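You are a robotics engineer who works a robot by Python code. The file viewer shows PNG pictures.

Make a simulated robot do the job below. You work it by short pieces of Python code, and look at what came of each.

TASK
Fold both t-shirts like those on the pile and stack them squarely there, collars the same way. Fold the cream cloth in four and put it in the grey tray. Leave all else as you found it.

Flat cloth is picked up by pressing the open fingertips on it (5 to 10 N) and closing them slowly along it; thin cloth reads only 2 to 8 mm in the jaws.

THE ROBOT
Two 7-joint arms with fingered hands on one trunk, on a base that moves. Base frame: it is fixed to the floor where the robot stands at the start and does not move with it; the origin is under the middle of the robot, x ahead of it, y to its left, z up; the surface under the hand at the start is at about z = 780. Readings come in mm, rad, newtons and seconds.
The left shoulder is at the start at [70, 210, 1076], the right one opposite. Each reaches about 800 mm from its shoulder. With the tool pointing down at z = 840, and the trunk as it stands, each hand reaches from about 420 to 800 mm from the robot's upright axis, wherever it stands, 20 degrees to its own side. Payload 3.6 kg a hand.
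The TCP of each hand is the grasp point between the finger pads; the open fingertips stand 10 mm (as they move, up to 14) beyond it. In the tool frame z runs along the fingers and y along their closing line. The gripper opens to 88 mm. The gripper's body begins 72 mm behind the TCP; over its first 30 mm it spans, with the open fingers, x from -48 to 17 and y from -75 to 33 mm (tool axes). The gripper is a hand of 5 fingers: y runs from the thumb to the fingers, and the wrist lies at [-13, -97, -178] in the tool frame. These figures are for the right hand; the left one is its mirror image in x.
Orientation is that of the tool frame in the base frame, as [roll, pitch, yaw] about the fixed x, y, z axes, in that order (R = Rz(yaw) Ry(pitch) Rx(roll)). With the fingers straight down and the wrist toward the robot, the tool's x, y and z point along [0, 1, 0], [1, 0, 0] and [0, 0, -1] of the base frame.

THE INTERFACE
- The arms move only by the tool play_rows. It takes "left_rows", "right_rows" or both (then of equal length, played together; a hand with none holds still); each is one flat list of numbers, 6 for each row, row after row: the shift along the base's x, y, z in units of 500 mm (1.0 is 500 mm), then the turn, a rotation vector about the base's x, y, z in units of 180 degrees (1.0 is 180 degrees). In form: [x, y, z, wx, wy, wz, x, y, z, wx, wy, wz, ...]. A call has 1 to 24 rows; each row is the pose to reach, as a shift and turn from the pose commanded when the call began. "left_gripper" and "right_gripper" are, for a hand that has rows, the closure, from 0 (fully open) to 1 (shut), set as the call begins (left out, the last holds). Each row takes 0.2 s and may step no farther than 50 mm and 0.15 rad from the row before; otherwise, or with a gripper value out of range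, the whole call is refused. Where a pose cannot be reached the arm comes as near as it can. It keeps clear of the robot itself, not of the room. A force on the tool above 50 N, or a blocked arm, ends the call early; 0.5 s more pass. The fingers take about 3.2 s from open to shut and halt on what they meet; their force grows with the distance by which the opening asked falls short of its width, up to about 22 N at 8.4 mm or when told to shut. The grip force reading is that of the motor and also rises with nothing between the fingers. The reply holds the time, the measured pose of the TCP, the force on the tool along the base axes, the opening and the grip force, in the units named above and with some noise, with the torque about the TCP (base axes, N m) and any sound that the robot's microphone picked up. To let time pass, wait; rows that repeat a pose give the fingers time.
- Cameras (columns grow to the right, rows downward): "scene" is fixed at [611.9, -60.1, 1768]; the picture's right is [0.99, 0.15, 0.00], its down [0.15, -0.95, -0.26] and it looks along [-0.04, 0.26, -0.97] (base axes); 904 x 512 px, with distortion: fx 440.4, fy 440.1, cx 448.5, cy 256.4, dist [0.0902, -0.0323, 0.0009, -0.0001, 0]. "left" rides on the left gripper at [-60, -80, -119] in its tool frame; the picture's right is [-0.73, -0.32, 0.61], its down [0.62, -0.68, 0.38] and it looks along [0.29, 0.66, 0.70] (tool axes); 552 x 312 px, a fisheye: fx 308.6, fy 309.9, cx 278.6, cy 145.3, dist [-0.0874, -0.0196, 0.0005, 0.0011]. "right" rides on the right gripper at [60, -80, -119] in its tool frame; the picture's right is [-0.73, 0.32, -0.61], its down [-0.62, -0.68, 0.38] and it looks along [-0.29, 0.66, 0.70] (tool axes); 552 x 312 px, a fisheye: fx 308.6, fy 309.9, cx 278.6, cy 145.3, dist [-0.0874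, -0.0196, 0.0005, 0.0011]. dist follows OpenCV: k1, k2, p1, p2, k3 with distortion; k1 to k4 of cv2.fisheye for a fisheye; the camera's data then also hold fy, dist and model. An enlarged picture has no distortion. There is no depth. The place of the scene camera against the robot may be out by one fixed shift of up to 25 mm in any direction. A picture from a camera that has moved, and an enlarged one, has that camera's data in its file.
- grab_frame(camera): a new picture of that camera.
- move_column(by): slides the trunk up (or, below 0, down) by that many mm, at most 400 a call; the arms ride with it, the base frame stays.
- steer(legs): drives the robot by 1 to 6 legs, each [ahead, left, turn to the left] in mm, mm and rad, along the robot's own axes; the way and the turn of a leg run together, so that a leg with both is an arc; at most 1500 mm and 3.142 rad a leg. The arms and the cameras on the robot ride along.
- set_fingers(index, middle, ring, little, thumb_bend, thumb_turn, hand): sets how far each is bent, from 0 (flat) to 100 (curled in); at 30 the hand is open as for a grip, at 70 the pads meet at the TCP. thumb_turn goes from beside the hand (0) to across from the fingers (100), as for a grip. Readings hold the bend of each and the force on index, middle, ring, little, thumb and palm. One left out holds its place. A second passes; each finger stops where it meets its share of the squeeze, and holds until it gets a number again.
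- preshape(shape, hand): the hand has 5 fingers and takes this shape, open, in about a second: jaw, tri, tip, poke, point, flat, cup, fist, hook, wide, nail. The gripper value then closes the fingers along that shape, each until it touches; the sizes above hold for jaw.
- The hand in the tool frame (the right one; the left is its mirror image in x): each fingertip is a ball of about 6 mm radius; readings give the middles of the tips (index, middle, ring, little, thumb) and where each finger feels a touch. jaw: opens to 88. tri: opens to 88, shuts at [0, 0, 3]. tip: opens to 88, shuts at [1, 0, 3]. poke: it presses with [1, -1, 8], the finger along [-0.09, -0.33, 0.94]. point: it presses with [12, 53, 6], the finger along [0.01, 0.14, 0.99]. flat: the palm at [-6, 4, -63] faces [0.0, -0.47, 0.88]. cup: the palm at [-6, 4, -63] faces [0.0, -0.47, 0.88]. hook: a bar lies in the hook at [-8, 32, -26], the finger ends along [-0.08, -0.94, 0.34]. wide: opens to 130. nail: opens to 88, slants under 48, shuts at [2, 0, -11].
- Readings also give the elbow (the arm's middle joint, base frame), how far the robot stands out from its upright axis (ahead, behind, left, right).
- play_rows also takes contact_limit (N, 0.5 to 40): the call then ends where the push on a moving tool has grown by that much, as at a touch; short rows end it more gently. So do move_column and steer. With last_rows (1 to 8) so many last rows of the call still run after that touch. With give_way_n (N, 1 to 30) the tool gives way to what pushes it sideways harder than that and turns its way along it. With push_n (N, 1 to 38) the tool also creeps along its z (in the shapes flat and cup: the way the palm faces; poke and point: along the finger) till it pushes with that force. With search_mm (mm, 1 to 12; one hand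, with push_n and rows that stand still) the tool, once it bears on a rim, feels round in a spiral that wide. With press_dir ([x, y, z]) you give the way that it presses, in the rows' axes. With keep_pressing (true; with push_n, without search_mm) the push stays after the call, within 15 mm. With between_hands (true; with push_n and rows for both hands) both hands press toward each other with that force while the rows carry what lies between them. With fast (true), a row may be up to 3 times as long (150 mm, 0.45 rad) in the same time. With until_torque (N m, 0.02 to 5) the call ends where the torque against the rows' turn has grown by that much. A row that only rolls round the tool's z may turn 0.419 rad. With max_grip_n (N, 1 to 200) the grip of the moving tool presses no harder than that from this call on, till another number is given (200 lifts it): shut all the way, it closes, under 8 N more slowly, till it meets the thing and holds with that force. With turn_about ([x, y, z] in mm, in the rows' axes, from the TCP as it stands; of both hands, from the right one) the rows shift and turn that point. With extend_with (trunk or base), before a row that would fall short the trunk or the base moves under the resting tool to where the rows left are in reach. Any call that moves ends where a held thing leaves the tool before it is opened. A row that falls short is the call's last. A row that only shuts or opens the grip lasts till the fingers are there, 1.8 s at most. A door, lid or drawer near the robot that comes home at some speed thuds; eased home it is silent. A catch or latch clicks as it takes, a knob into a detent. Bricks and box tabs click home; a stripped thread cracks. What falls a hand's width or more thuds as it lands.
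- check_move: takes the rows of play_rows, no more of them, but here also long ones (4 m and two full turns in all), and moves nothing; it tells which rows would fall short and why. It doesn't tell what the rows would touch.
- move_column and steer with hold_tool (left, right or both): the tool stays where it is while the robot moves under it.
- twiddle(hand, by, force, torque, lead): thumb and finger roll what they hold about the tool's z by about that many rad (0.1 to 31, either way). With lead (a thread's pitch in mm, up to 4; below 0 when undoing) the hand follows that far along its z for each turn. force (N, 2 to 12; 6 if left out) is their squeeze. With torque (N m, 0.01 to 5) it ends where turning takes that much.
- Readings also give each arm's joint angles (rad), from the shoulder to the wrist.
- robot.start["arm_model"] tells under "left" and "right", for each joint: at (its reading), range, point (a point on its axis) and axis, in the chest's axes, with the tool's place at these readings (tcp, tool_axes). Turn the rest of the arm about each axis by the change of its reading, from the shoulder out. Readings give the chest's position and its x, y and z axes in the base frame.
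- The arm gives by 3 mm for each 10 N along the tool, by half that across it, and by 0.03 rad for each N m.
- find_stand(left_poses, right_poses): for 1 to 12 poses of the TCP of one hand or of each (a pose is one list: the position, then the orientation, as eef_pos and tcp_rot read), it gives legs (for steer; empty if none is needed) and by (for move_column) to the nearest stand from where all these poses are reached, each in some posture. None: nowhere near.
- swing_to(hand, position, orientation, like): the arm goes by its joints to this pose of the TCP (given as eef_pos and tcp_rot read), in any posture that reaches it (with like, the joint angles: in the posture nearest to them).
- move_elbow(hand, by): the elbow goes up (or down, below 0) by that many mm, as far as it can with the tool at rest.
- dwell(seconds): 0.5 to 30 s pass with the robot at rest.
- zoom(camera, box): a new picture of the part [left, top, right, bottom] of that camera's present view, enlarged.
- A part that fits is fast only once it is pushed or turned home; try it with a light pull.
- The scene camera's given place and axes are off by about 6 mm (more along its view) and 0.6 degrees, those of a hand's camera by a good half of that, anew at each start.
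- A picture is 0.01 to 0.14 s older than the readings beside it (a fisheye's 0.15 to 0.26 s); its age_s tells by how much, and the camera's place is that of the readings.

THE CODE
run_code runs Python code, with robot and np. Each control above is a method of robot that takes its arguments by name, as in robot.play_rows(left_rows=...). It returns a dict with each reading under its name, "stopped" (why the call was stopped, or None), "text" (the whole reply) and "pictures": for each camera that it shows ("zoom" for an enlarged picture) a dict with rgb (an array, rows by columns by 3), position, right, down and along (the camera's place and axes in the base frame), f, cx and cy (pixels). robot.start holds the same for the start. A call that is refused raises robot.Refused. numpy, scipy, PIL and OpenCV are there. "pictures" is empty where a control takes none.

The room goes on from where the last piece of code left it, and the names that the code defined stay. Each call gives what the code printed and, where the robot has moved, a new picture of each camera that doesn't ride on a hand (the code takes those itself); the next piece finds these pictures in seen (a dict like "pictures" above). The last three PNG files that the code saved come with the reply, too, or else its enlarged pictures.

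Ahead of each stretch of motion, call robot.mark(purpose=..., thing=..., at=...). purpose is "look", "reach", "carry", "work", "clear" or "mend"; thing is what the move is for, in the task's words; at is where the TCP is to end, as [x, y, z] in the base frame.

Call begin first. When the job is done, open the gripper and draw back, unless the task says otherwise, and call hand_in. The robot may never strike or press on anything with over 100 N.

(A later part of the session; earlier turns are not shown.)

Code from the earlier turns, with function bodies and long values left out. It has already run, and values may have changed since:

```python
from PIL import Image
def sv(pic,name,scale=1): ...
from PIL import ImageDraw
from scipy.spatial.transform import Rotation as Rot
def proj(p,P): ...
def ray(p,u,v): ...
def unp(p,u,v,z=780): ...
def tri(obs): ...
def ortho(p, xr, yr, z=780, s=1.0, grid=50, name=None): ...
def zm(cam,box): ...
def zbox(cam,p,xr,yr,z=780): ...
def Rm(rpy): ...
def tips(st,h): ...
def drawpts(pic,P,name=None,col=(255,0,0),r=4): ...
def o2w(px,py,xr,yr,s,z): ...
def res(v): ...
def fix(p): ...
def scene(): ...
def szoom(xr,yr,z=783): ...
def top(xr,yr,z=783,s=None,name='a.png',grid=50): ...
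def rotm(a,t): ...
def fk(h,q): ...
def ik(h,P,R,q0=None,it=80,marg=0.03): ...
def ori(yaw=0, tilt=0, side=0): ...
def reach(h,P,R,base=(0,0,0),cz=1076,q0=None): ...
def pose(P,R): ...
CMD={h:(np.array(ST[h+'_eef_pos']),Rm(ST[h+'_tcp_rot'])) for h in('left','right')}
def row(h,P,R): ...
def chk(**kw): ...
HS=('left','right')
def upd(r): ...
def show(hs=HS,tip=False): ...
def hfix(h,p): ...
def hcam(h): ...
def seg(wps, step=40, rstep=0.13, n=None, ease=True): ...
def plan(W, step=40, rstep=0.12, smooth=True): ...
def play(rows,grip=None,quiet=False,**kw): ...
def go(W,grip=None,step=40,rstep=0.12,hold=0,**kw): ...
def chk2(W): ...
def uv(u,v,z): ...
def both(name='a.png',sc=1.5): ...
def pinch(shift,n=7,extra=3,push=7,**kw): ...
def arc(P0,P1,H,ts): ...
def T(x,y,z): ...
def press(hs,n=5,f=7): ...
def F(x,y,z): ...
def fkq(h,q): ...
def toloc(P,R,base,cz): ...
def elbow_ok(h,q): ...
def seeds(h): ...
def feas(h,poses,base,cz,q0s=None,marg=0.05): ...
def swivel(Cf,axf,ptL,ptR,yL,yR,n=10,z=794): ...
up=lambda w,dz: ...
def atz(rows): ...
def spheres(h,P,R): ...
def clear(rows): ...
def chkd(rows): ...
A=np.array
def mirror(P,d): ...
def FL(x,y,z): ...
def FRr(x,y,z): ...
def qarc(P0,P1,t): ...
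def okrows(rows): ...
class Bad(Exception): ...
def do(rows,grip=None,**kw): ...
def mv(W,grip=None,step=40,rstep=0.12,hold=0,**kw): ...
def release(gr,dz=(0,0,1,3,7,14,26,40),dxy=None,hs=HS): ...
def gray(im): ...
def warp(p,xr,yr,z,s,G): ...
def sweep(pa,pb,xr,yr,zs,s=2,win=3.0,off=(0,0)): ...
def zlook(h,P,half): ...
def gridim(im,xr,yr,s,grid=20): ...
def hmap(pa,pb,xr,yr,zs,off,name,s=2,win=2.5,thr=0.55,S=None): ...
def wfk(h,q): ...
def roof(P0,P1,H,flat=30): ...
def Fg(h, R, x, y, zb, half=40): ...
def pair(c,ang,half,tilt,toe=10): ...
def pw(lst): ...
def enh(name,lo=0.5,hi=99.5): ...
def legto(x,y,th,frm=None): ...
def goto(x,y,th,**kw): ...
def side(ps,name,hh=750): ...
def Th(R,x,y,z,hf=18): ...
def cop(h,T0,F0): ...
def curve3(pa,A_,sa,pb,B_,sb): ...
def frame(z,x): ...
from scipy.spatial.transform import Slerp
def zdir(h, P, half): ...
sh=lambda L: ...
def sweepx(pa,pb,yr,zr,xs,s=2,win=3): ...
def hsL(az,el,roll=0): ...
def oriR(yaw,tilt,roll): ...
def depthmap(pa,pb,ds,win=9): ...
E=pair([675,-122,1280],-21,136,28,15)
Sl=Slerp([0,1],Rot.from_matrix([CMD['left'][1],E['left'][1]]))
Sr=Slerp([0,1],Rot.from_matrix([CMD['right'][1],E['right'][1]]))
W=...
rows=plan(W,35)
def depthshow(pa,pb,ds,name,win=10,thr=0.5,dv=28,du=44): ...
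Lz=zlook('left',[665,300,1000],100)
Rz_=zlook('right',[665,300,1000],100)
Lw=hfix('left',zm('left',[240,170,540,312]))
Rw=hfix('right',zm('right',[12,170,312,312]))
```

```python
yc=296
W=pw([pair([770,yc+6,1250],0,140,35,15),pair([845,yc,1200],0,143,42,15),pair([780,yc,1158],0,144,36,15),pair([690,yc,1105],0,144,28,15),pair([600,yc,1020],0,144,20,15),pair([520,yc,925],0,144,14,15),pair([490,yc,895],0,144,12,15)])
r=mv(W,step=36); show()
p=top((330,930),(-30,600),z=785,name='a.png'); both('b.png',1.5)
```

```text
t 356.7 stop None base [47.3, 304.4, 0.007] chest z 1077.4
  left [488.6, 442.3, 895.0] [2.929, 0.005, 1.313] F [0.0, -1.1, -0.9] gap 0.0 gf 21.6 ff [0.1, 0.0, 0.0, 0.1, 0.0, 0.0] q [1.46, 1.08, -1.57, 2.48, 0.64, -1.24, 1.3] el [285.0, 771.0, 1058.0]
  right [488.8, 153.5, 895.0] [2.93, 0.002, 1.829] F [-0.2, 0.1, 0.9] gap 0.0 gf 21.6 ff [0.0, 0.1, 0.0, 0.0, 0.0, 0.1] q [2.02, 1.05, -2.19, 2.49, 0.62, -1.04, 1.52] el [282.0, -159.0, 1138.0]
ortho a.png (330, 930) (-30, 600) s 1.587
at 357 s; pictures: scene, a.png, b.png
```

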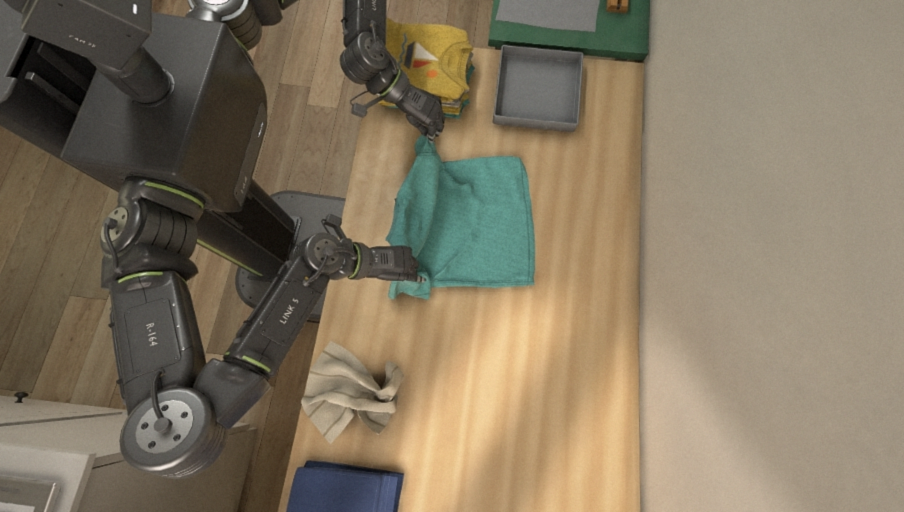

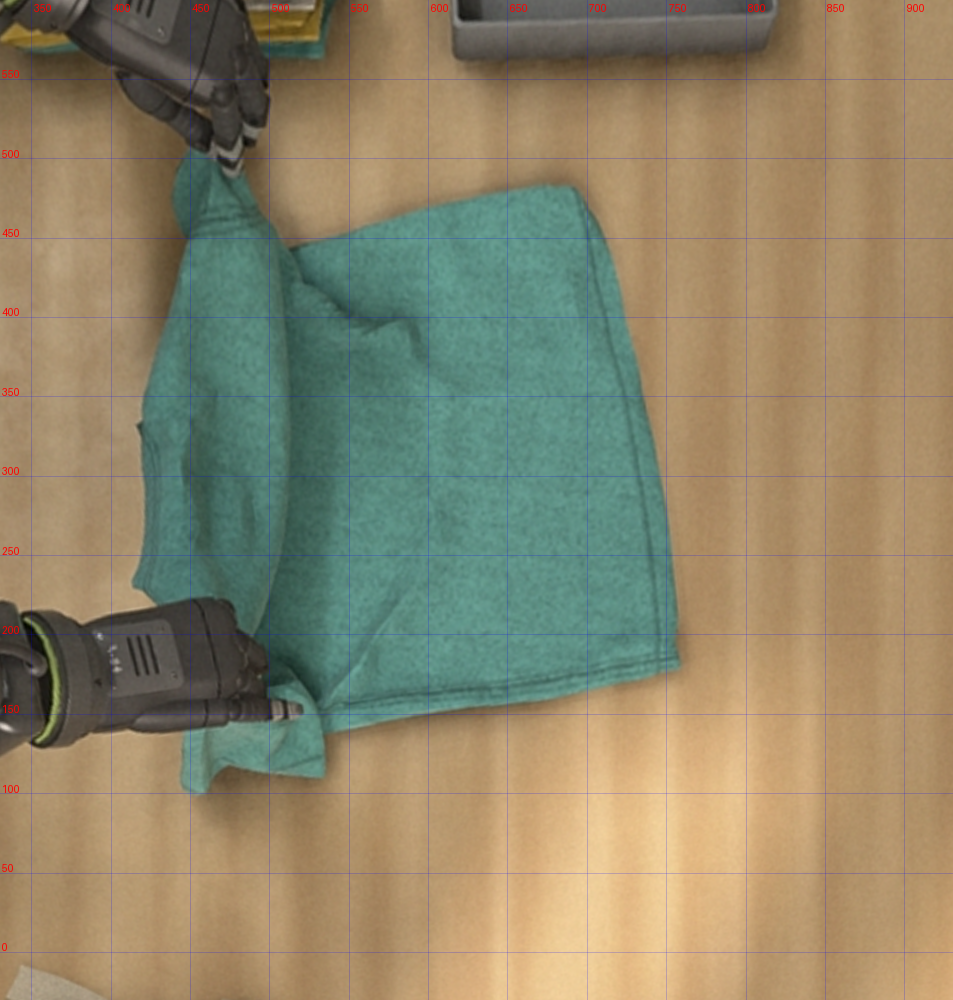

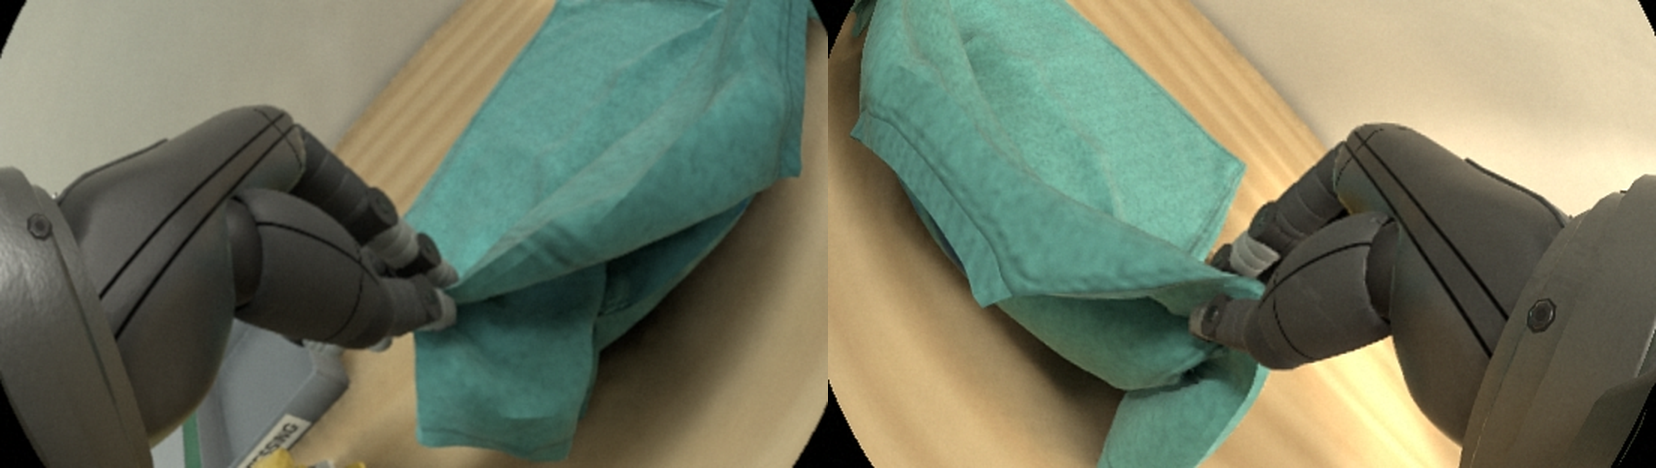

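```python
Lw=hfix('left',zm('left',[200,170,440,312])); Rw=hfix('right',zm('right',[112,170,352,312])); side([Lw,Rw],'a.png',828)
p=top((400,600),(60,260),z=830,name='b.png'); p=top((380,600),(380,560),z=840,name='c.png')
```

```text
ortho b.png (400, 600) (60, 260) s 5.0
ortho c.png (380, 600) (380, 560) s 5.0
at 357 s; pictures: a.png, b.png, c.png
```

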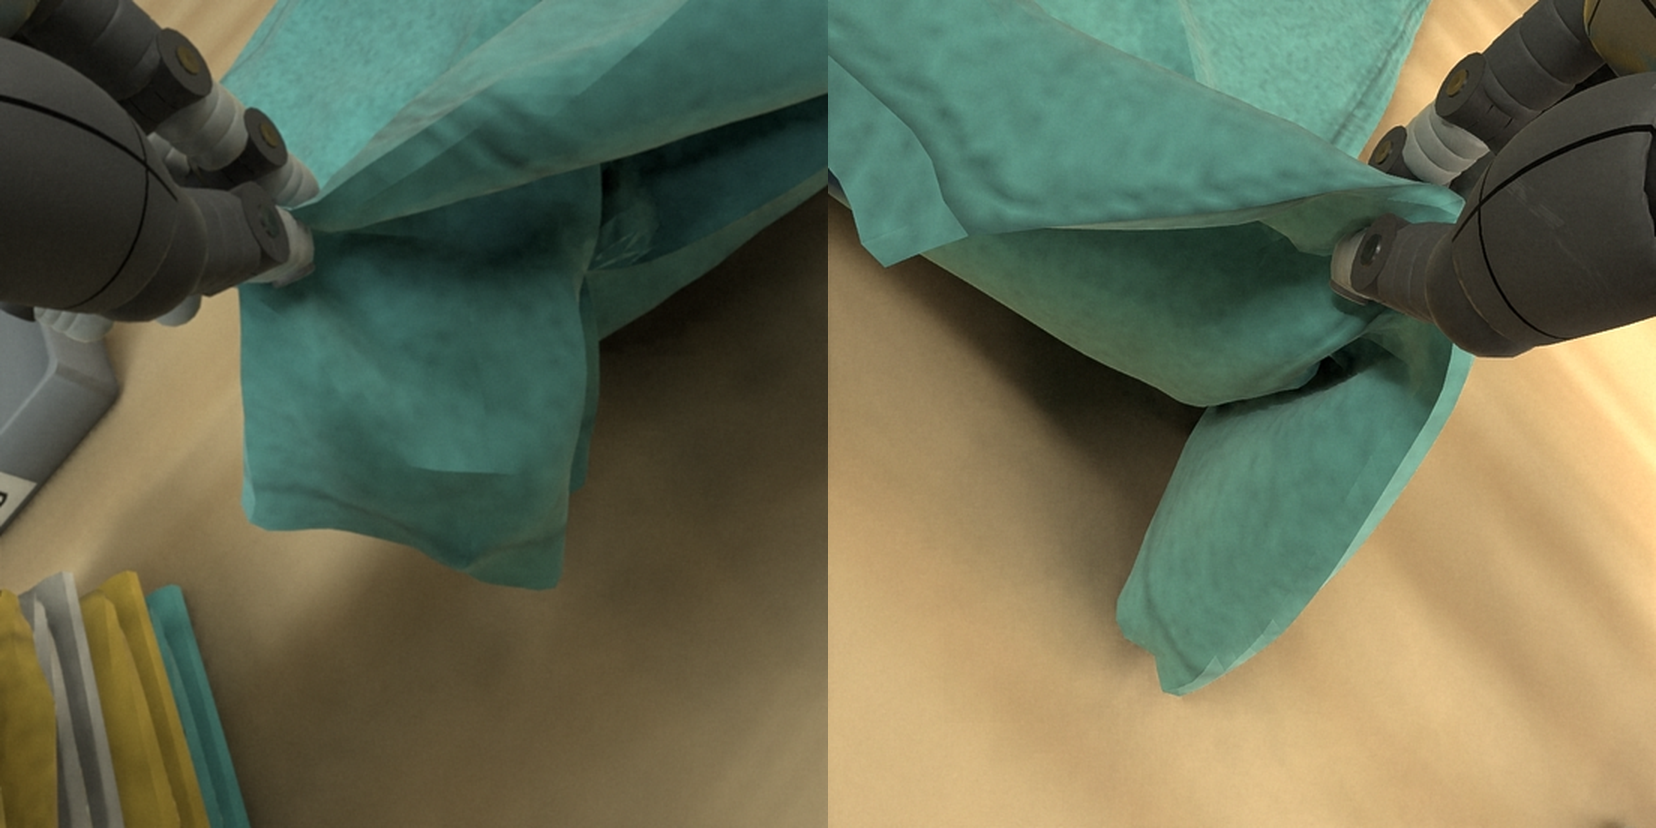

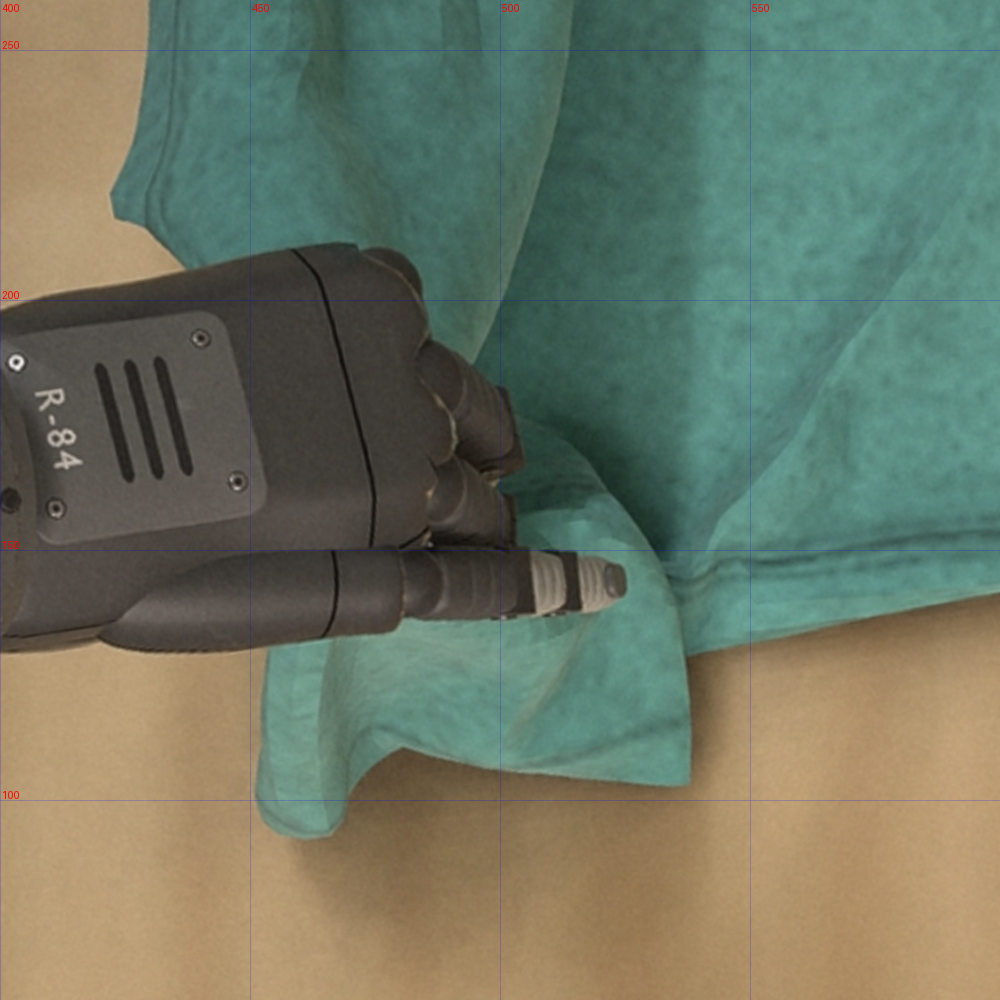

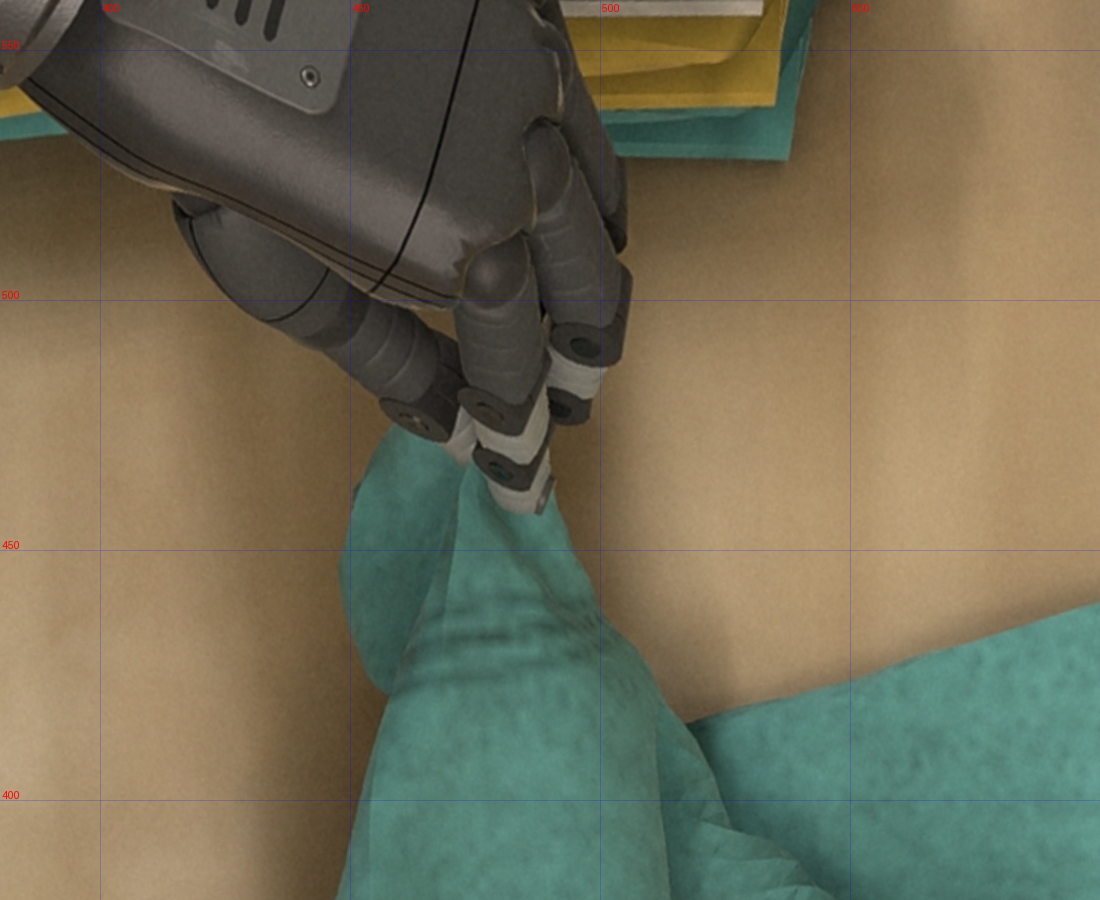

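```python
W={'left':[(A([484,440,868.]),ori(-12,8,14)),(A([476,425,835.]),ori(-8,4,26)),(A([468,418,812.]),ori(-5,2,26))],
   'right':[(A([482,154,868.]),ori(14,8)),(A([472,156,835.]),ori(12,3,-8)),(A([464,156,810.]),ori(10,0,-10))]}
r=mv(W,step=18); show()
p=top((330,830),(20,560),z=790,name='a.png'); both('b.png',1.5)
```

```text
t 358.9 stop None base [47.2, 304.4, 0.007] chest z 1077.9
  left [468.2, 417.3, 812.2] [3.111, -0.455, 1.49] F [-0.3, 0.2, 0.2] gap 0.0 gf 21.4 ff [0.1, 0.0, 0.0, 0.0, 0.0, 0.1] q [2.02, 0.19, -2.39, 2.27, 0.93, -1.4, 1.96] el [400.0, 555.0, 1190.0]
  right [463.8, 156.2, 810.0] [-3.142, 0.169, 1.747] F [0.5, -0.3, -0.1] gap 0.0 gf 22.3 ff [0.0, 0.0, 0.0, 0.0, 0.1, 0.1] q [1.82, 0.78, -2.22, 2.41, 0.64, -1.29, 1.65] el [350.0, -105.0, 1119.0]
ortho a.png (330, 830) (20, 560) s 1.852
at 359 s; pictures: scene, a.png, b.png
```

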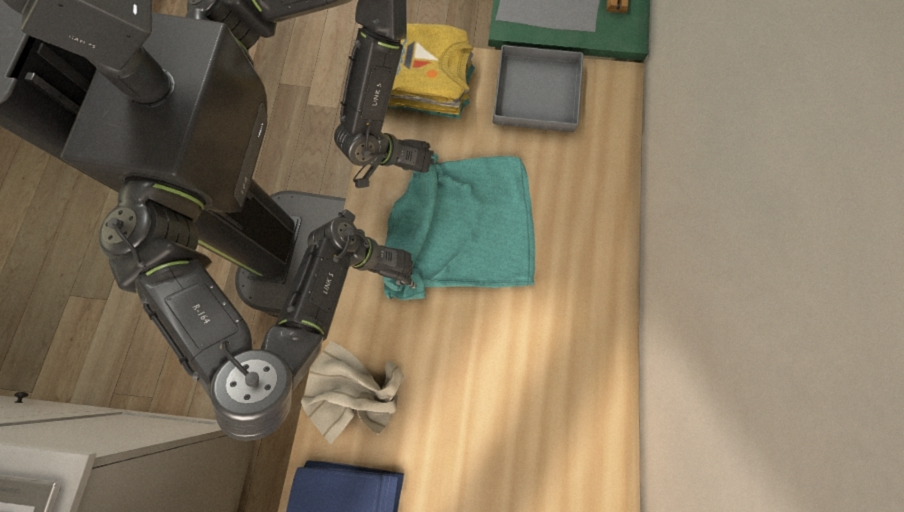

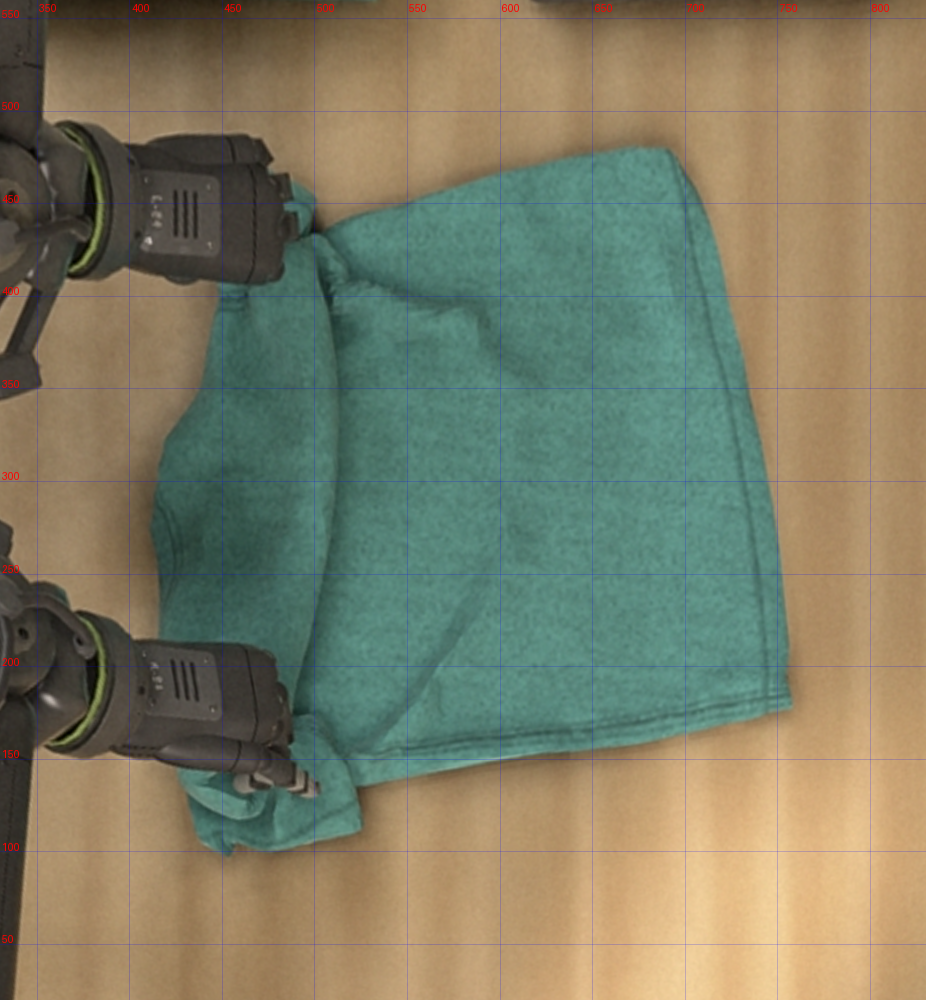

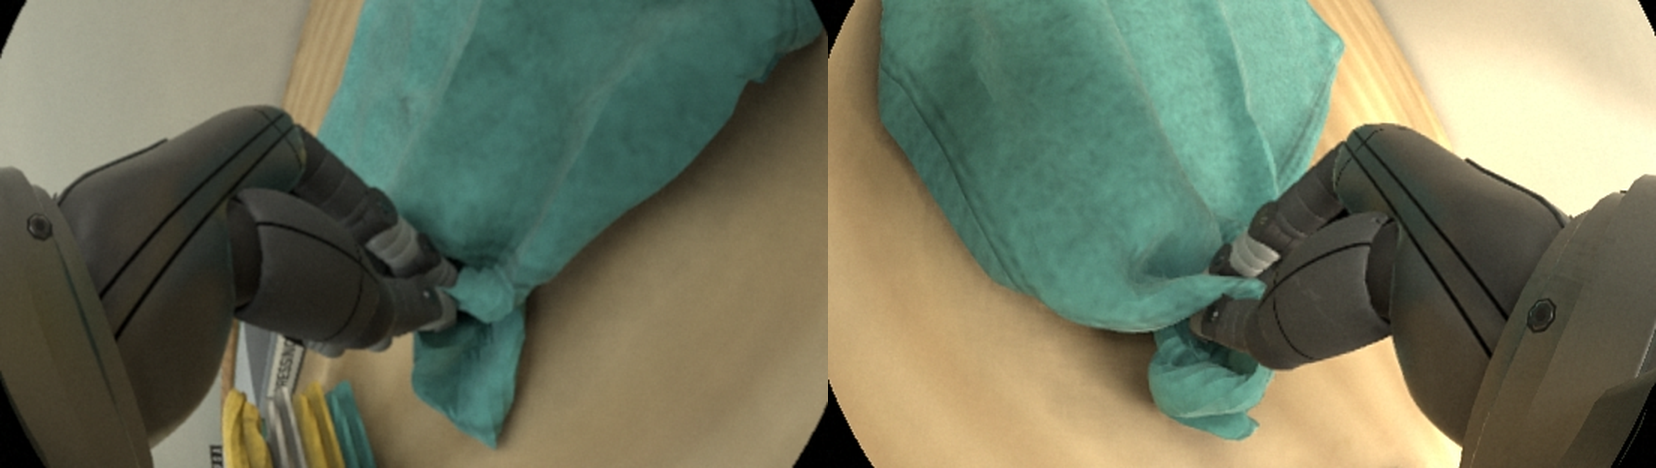

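```python
robot.mark(purpose='clear',thing='teal t-shirt',at=[520,430,900])
W={'left':[(A([469,418,814.]),ori(-5,2,26)),(A([470,419,818.]),ori(-5,2,25)),(A([474,422,840.]),ori(-5,2,20)),(A([500,430,885.]),ori(-3,3,10)),(A([560,440,905.]),ori(0,5,0))],
   'right':[(A([465,156,812.]),ori(10,0,-10)),(A([466,156,816.]),ori(10,0,-10)),(A([470,157,840.]),ori(10,1,-8)),(A([500,165,885.]),ori(10,3,-4)),(A([570,180,905.]),ori(10,5))]}
rows={h:[W[h][0],W[h][0],W[h][1],W[h][1]] for h in HS}
C0=dict(CMD)
for h in HS: CMD[h]=W[h][1]
tail=plan({h:W[h][2:] for h in HS},30); CMD.update(C0)
rows={h:rows[h]+tail[h] for h in HS}
r=do(rows,grip={'left':0.55,'right':0.55}); show()
p=top((330,830),(20,560),z=790,name='a.png'); both('b.png',1.5)
```

```text
t 361.5 stop None base [47.3, 304.3, 0.007] chest z 1077.6
  left [560.0, 441.6, 904.7] [3.052, 0.0, 1.578] F [0.0, -0.8, 0.5] gap 39.6 gf 0.0 ff [0.2, 0.0, 0.0, 0.0, 0.0, 0.0] q [2.09, 0.72, -2.19, 2.15, 0.95, -1.07, 1.65] el [336.0, 701.0, 1186.0]
  right [569.8, 180.4, 905.5] [3.054, 0.003, 1.747] F [0.3, -0.8, -0.1] gap 39.4 gf 0.0 ff [0.0, 0.0, 0.0, 0.0, 0.0, 0.0] q [1.97, 0.79, -2.04, 2.11, 0.96, -1.02, 1.38] el [339.0, -106.0, 1156.0]
ortho a.png (330, 830) (20, 560) s 1.852
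at 362 s; pictures: scene, a.png, b.png
```

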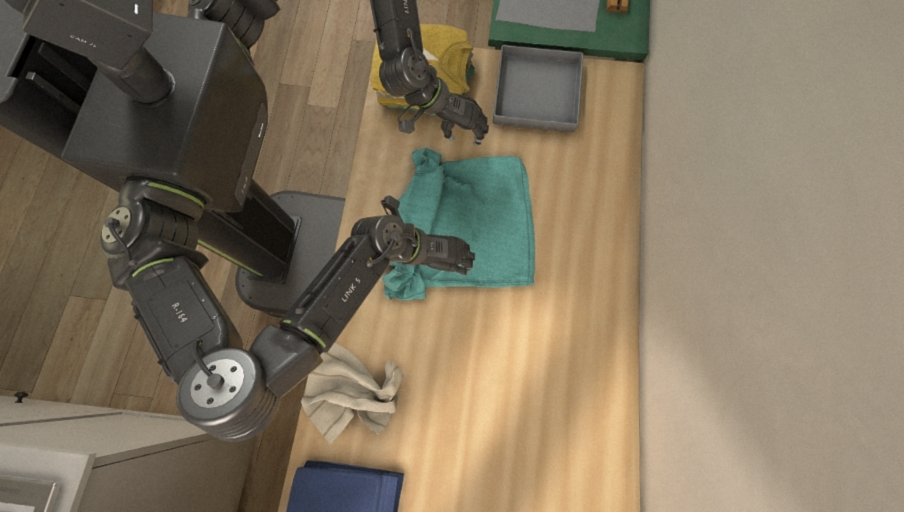

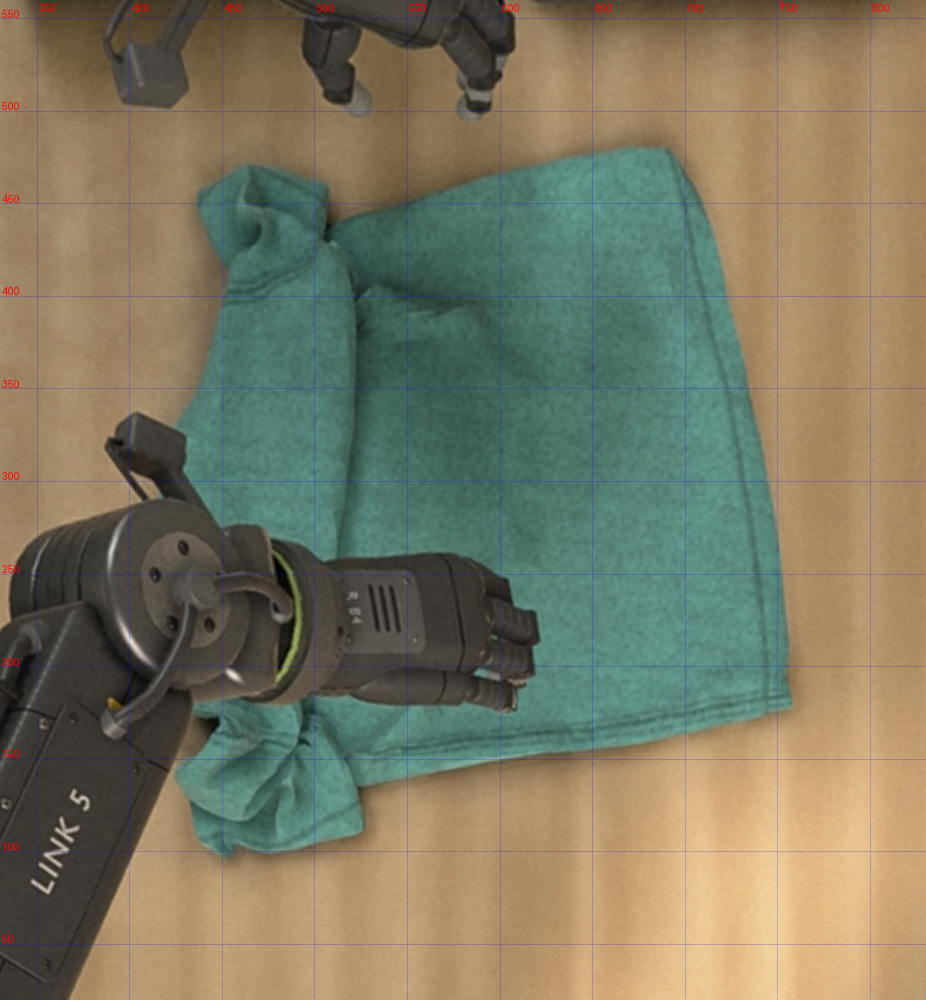

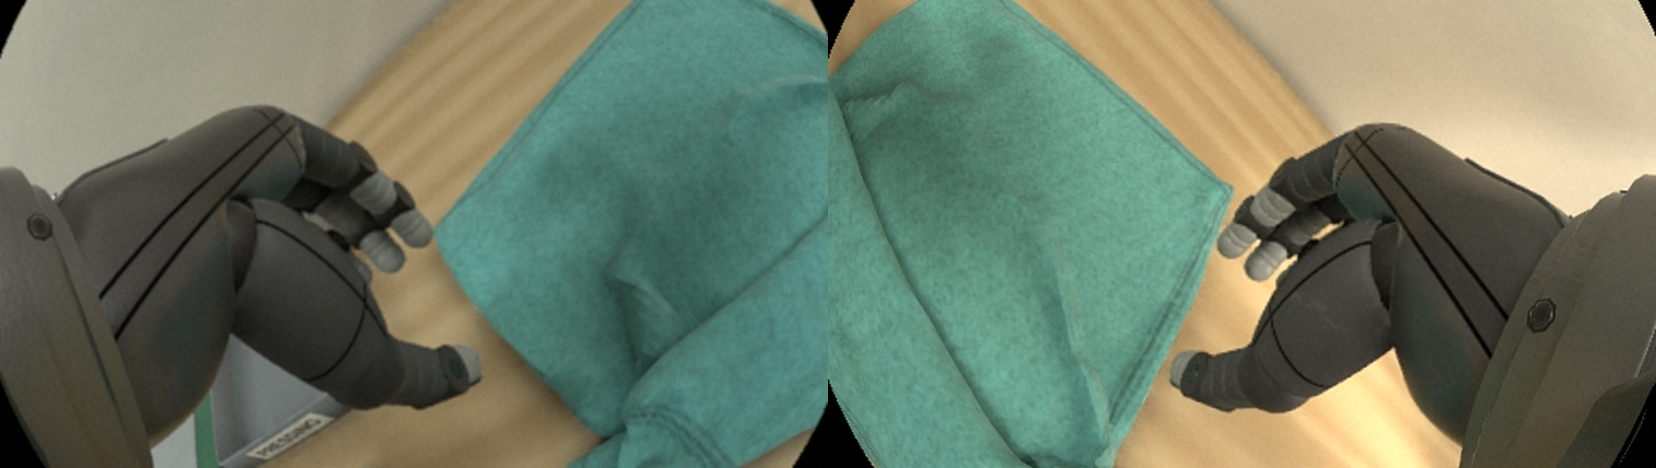

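```python
robot.mark(purpose='reach',thing='teal t-shirt',at=[440,268,793])
r=goto(92,280,0.007); show()
Rp=ori(80,0); Rd=ori(-10,8)
W={'right':[(A([530,215,890.]),ori(45,2)),(A([445,262,845.]),Rp),(A([441,266,815.]),Rp)],'left':[(A([650,405,880.]),ori(-5,6)),(A([688,388,835.]),Rd),(A([692,386,812.]),Rd)]}
rows=plan(W,35); chkd(rows)
chkd(plan({'left':W['left']+[(A([832,335,792.]),Rd)],'right':W['right']+[(A([441,266,792.]),Rp)]},35))
```

```text
t 363.1 stop None base [91.3, 282.6, 0.001] chest z 1077.6
  left [604.7, 417.9, 905.1] [3.049, 0.002, 1.578] F [-0.5, -0.3, -0.4] gap 39.6 gf 0.1 ff [0.0, 0.1, 0.0, 0.0, 0.0, 0.0] q [2.09, 0.72, -2.19, 2.15, 0.95, -1.07, 1.65] el [381.0, 677.0, 1186.0]
  right [614.4, 157.0, 905.5] [3.053, 0.003, 1.747] F [0.8, -0.1, 0.4] gap 39.4 gf 0.0 ff [0.0, 0.1, 0.0, 0.0, 0.0, 0.1] q [1.96, 0.8, -2.04, 2.11, 0.96, -1.02, 1.39] el [384.0, -129.0, 1155.0]
every row is in reach
rows 12 clear (np.float64(72.4), 7)
every row is in reach
rows 18 clear (np.float64(72.9), 8)
at 363 s; pictures: scene
```

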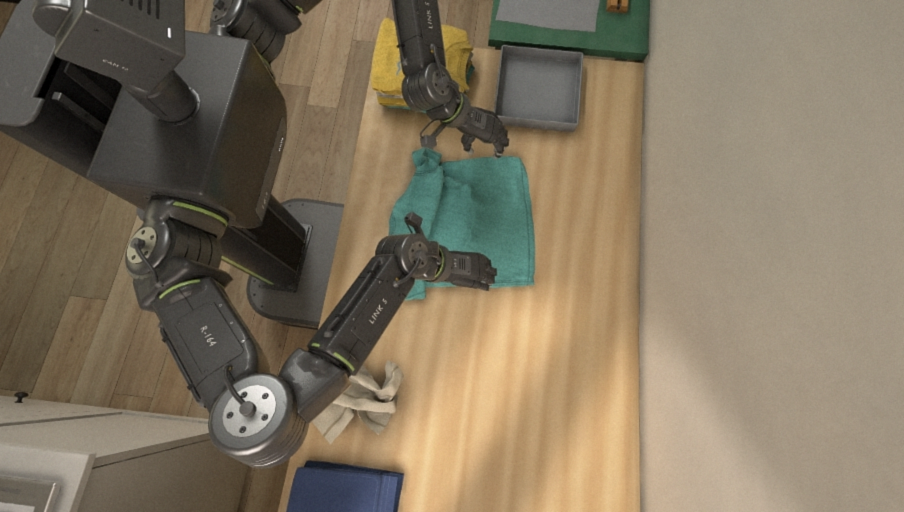

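```python
Rd=ori(-10,3)
W={'right':[(A([530,215,890.]),ori(45,2)),(A([445,262,845.]),Rp),(A([441,266,812.]),Rp),(A([441,266,800.]),Rp)],'left':[(A([650,405,880.]),ori(-5,4)),(A([686,388,835.]),Rd),(A([690,386,808.]),Rd),(A([690,386,798.]),Rd)]}
r=mv(W,grip={'right':0.05,'left':0.8},step=35); 
press(HS,4,6); show(tip=True)
p=top((330,830),(20,560),z=790,name='a.png'); both('b.png',1.5)
```

```text
t 367.7 stop None base [91.3, 282.7, 0.003] chest z 1078.1
  left [690.3, 385.2, 791.6] [3.091, 0.0, 1.396] F [-0.8, -0.2, 5.8] gap 17.6 gf 0.1 ff [0.0, 0.1, 0.0, 0.1, 0.0, 0.0] q [1.72, 0.53, -2.14, 1.66, 0.86, -0.76, 1.41] el [436.0, 626.0, 1104.0]
    tips [[704.3, 377.6, 788.2], [706.8, 390.9, 789.6], [708.6, 405.0, 791.7], [713.1, 418.0, 802.4], [676.0, 388.1, 788.3]]
  right [441.5, 265.5, 796.3] [-3.14, 0.0, 2.967] F [-0.2, -0.8, 0.4] gap 78.3 gf 0.1 ff [0.0, 0.0, 0.1, 0.1, 0.0, 0.0] q [1.77, 0.63, -2.17, 2.26, 1.05, -0.49, 0.48] el [423.0, -90.0, 1113.0]
    tips [[444.3, 313.7, 793.3], [458.9, 310.1, 793.9], [472.4, 308.3, 795.9], [484.8, 305.9, 811.9], [433.1, 218.4, 795.5]]
ortho a.png (330, 830) (20, 560) s 1.852
at 368 s; pictures: scene, a.png, b.png
```

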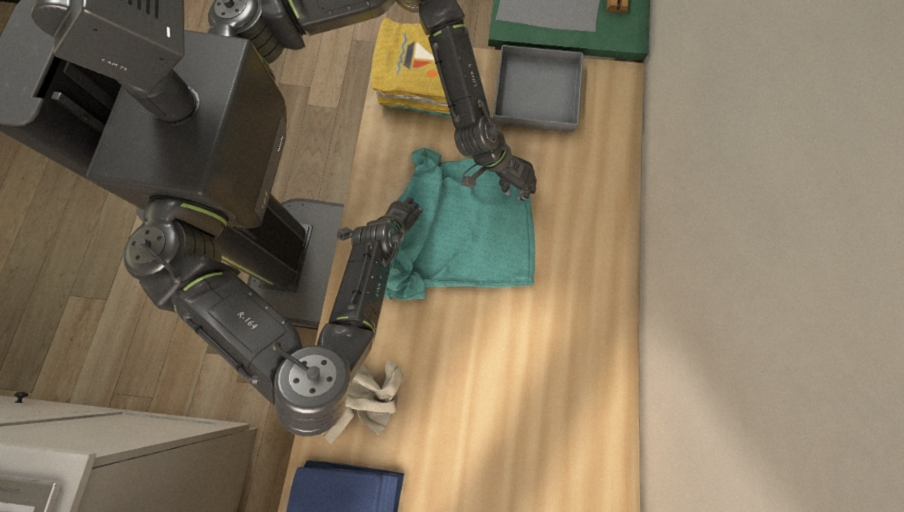

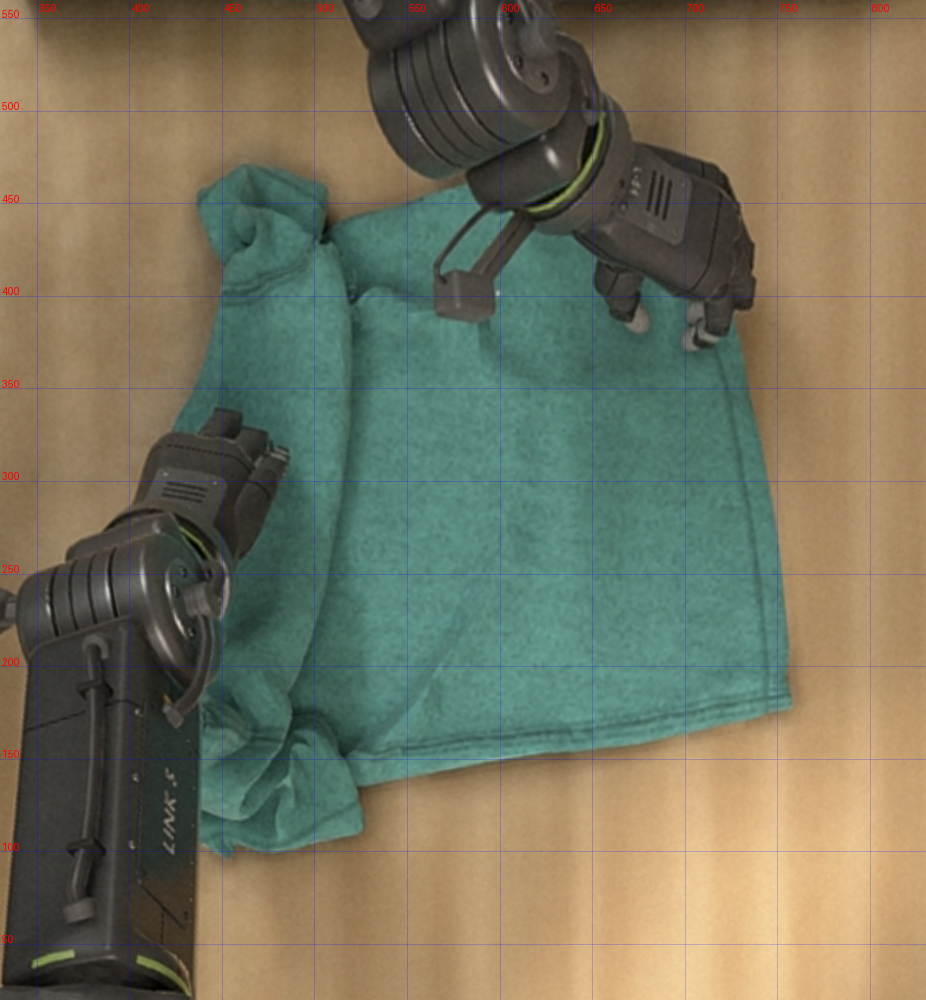

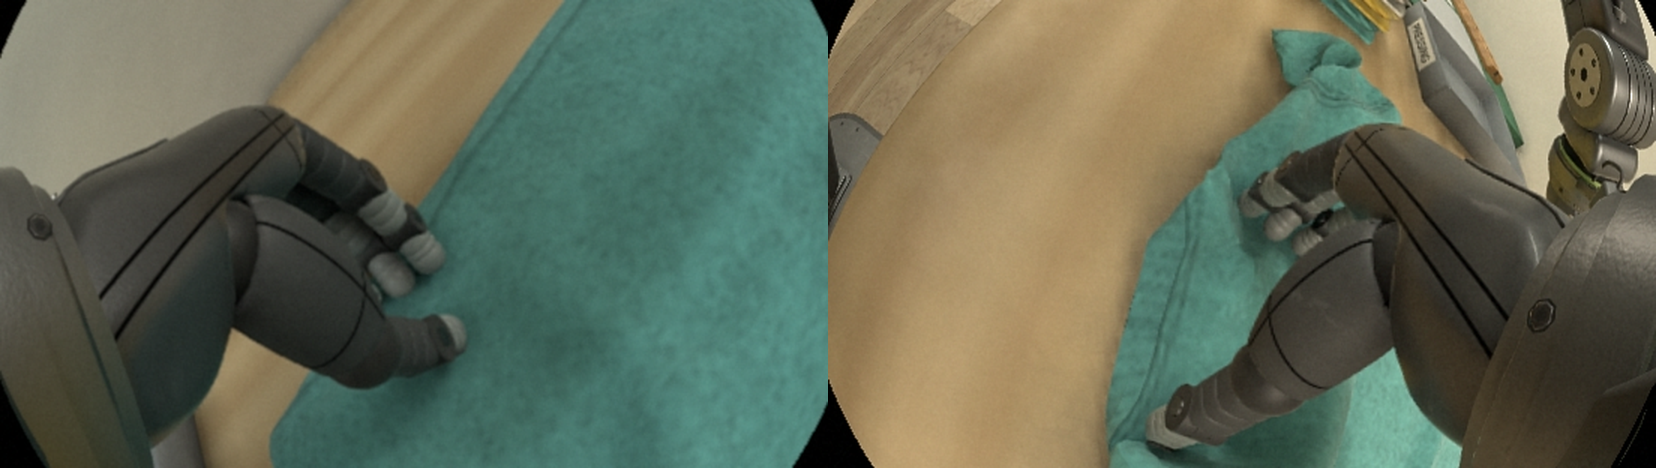

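```python
robot.mark(purpose='work',thing='teal t-shirt',at=[825,335,792])
Rp=ori(88,1.5)
r=play({'right':[(A([438,266,795.]),ori(84,1)),(A([436,266,793.]),Rp)]+[(A([436,266,793.]),Rp)]*4},push_n=5,keep_pressing=True,quiet=True); show(['right'],tip=True)
P0=CMD['left'][0].copy(); P1=A([800,345,P0[2]])
rows={'left':[(P0+(P1-P0)*s,ori(-10-6*s,3)) for s in np.linspace(0,1,9)[1:]]}
r=play(rows,push_n=5,quiet=True); show()
p=top((330,900),(20,560),z=790,name='a.png')
```

```text
t 369.1 stop None base [91.3, 282.6, 0.003] chest z 1078.1
  right [435.5, 265.9, 791.1] [3.114, 0.0, 3.103] F [0.7, -0.4, 3.5] gap 79.3 gf 0.1 ff [0.0, 0.0, 0.0, 0.0, 0.0, 0.1] q [1.83, 0.59, -2.28, 2.23, 1.21, -0.33, 0.24] el [427.0, -80.0, 1129.0]
    tips [[431.8, 314.1, 789.5], [447.4, 313.5, 790.1], [460.3, 312.5, 792.1], [472.9, 311.3, 808.1], [433.6, 218.2, 788.9]]
t 371.6 stop None base [91.3, 282.6, 0.001] chest z 1078.2
  left [800.2, 345.1, 791.7] [3.088, 0.004, 1.291] F [-1.3, -0.3, 1.7] gap 18.3 gf 0.0 ff [0.0, 0.0, 0.0, 0.1, 0.1, 0.0] q [1.57, 0.22, -2.03, 0.94, 1.4, -0.58, 0.68] el [465.0, 534.0, 1064.0]
  right [436.0, 266.3, 790.8] [3.115, 0.0, 3.105] F [-0.5, -1.0, 3.8] gap 76.0 gf 0.1 ff [0.1, 0.0, 0.0, 0.1, 0.0, 0.1] q [1.83, 0.58, -2.27, 2.23, 1.21, -0.34, 0.25] el [427.0, -79.0, 1129.0]
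ortho a.png (330, 900) (20, 560) s 1.852
at 373 s; pictures: scene, a.png
```

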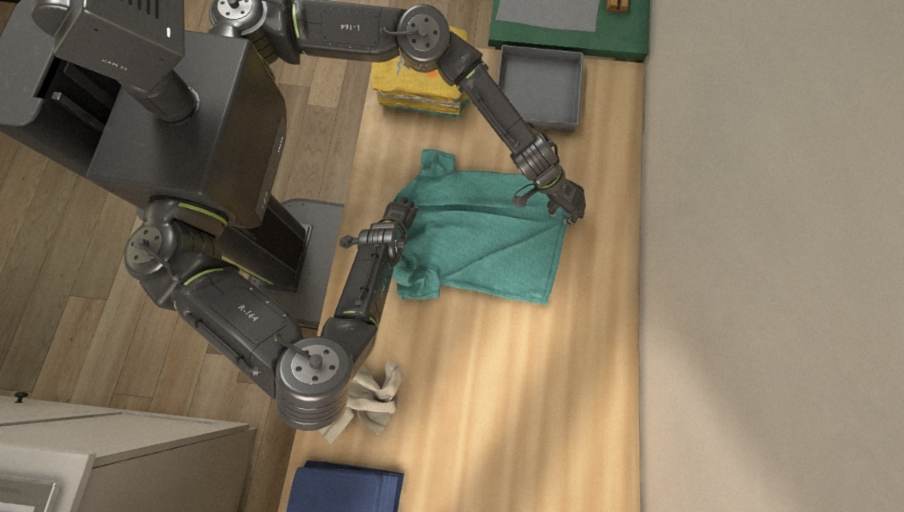

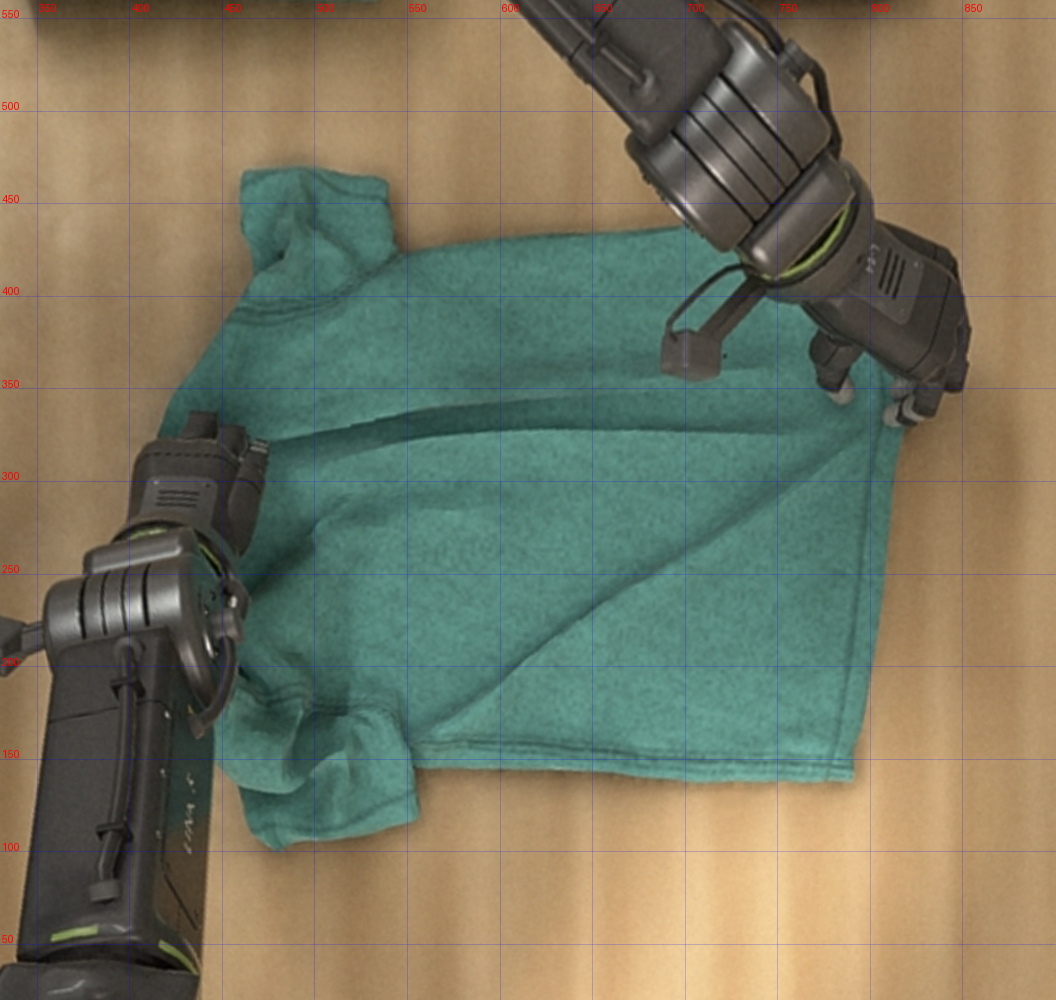

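```python
robot.mark(purpose='reach',thing='teal t-shirt',at=[530,460,870])
Pl,Pr=CMD['left'][0].copy(),CMD['right'][0].copy()
W={'left':[(Pl+[0,0,14],ori(-16,3)),(A([740,380,850.]),ori(-12,3)),(A([560,490,880.]),ori(0,0))],'right':[(Pr+[0,0,14],ori(88,1)),(A([470,215,860.]),ori(60,1)),(A([560,75,880.]),ori(5,0))]}
r=mv(W,grip={'right':0.7,'left':0.7},step=38); show()
p=top((360,860),(40,520),z=787,name='a.png'); 
a=zlook('left',[495,435,790],75); b=zlook('right',[495,140,790],75); side([a,b],'b.png',828)
```

```text
t 377.2 stop None base [91.3, 282.6, 0.001] chest z 1077.5
  left [560.3, 489.8, 880.2] [-3.14, -0.003, 1.573] F [-0.6, -0.3, -0.5] gap 25.4 gf 0.1 ff [0.0, 0.0, 0.0, 0.1, 0.1, 0.1] q [2.02, 1.06, -2.15, 2.29, 0.95, -1.11, 1.41] el [322.0, 747.0, 1137.0]
  right [560.3, 74.8, 877.2] [3.138, 0.0, 1.66] F [0.1, -0.4, 0.8] gap 26.4 gf 0.0 ff [0.0, 0.1, 0.0, 0.0, 0.1, 0.1] q [1.96, 1.1, -2.09, 2.29, 0.94, -1.07, 1.3] el [318.0, -192.0, 1125.0]
ortho a.png (360, 860) (40, 520) s 2.083
at 377 s; pictures: scene, a.png, b.png
```

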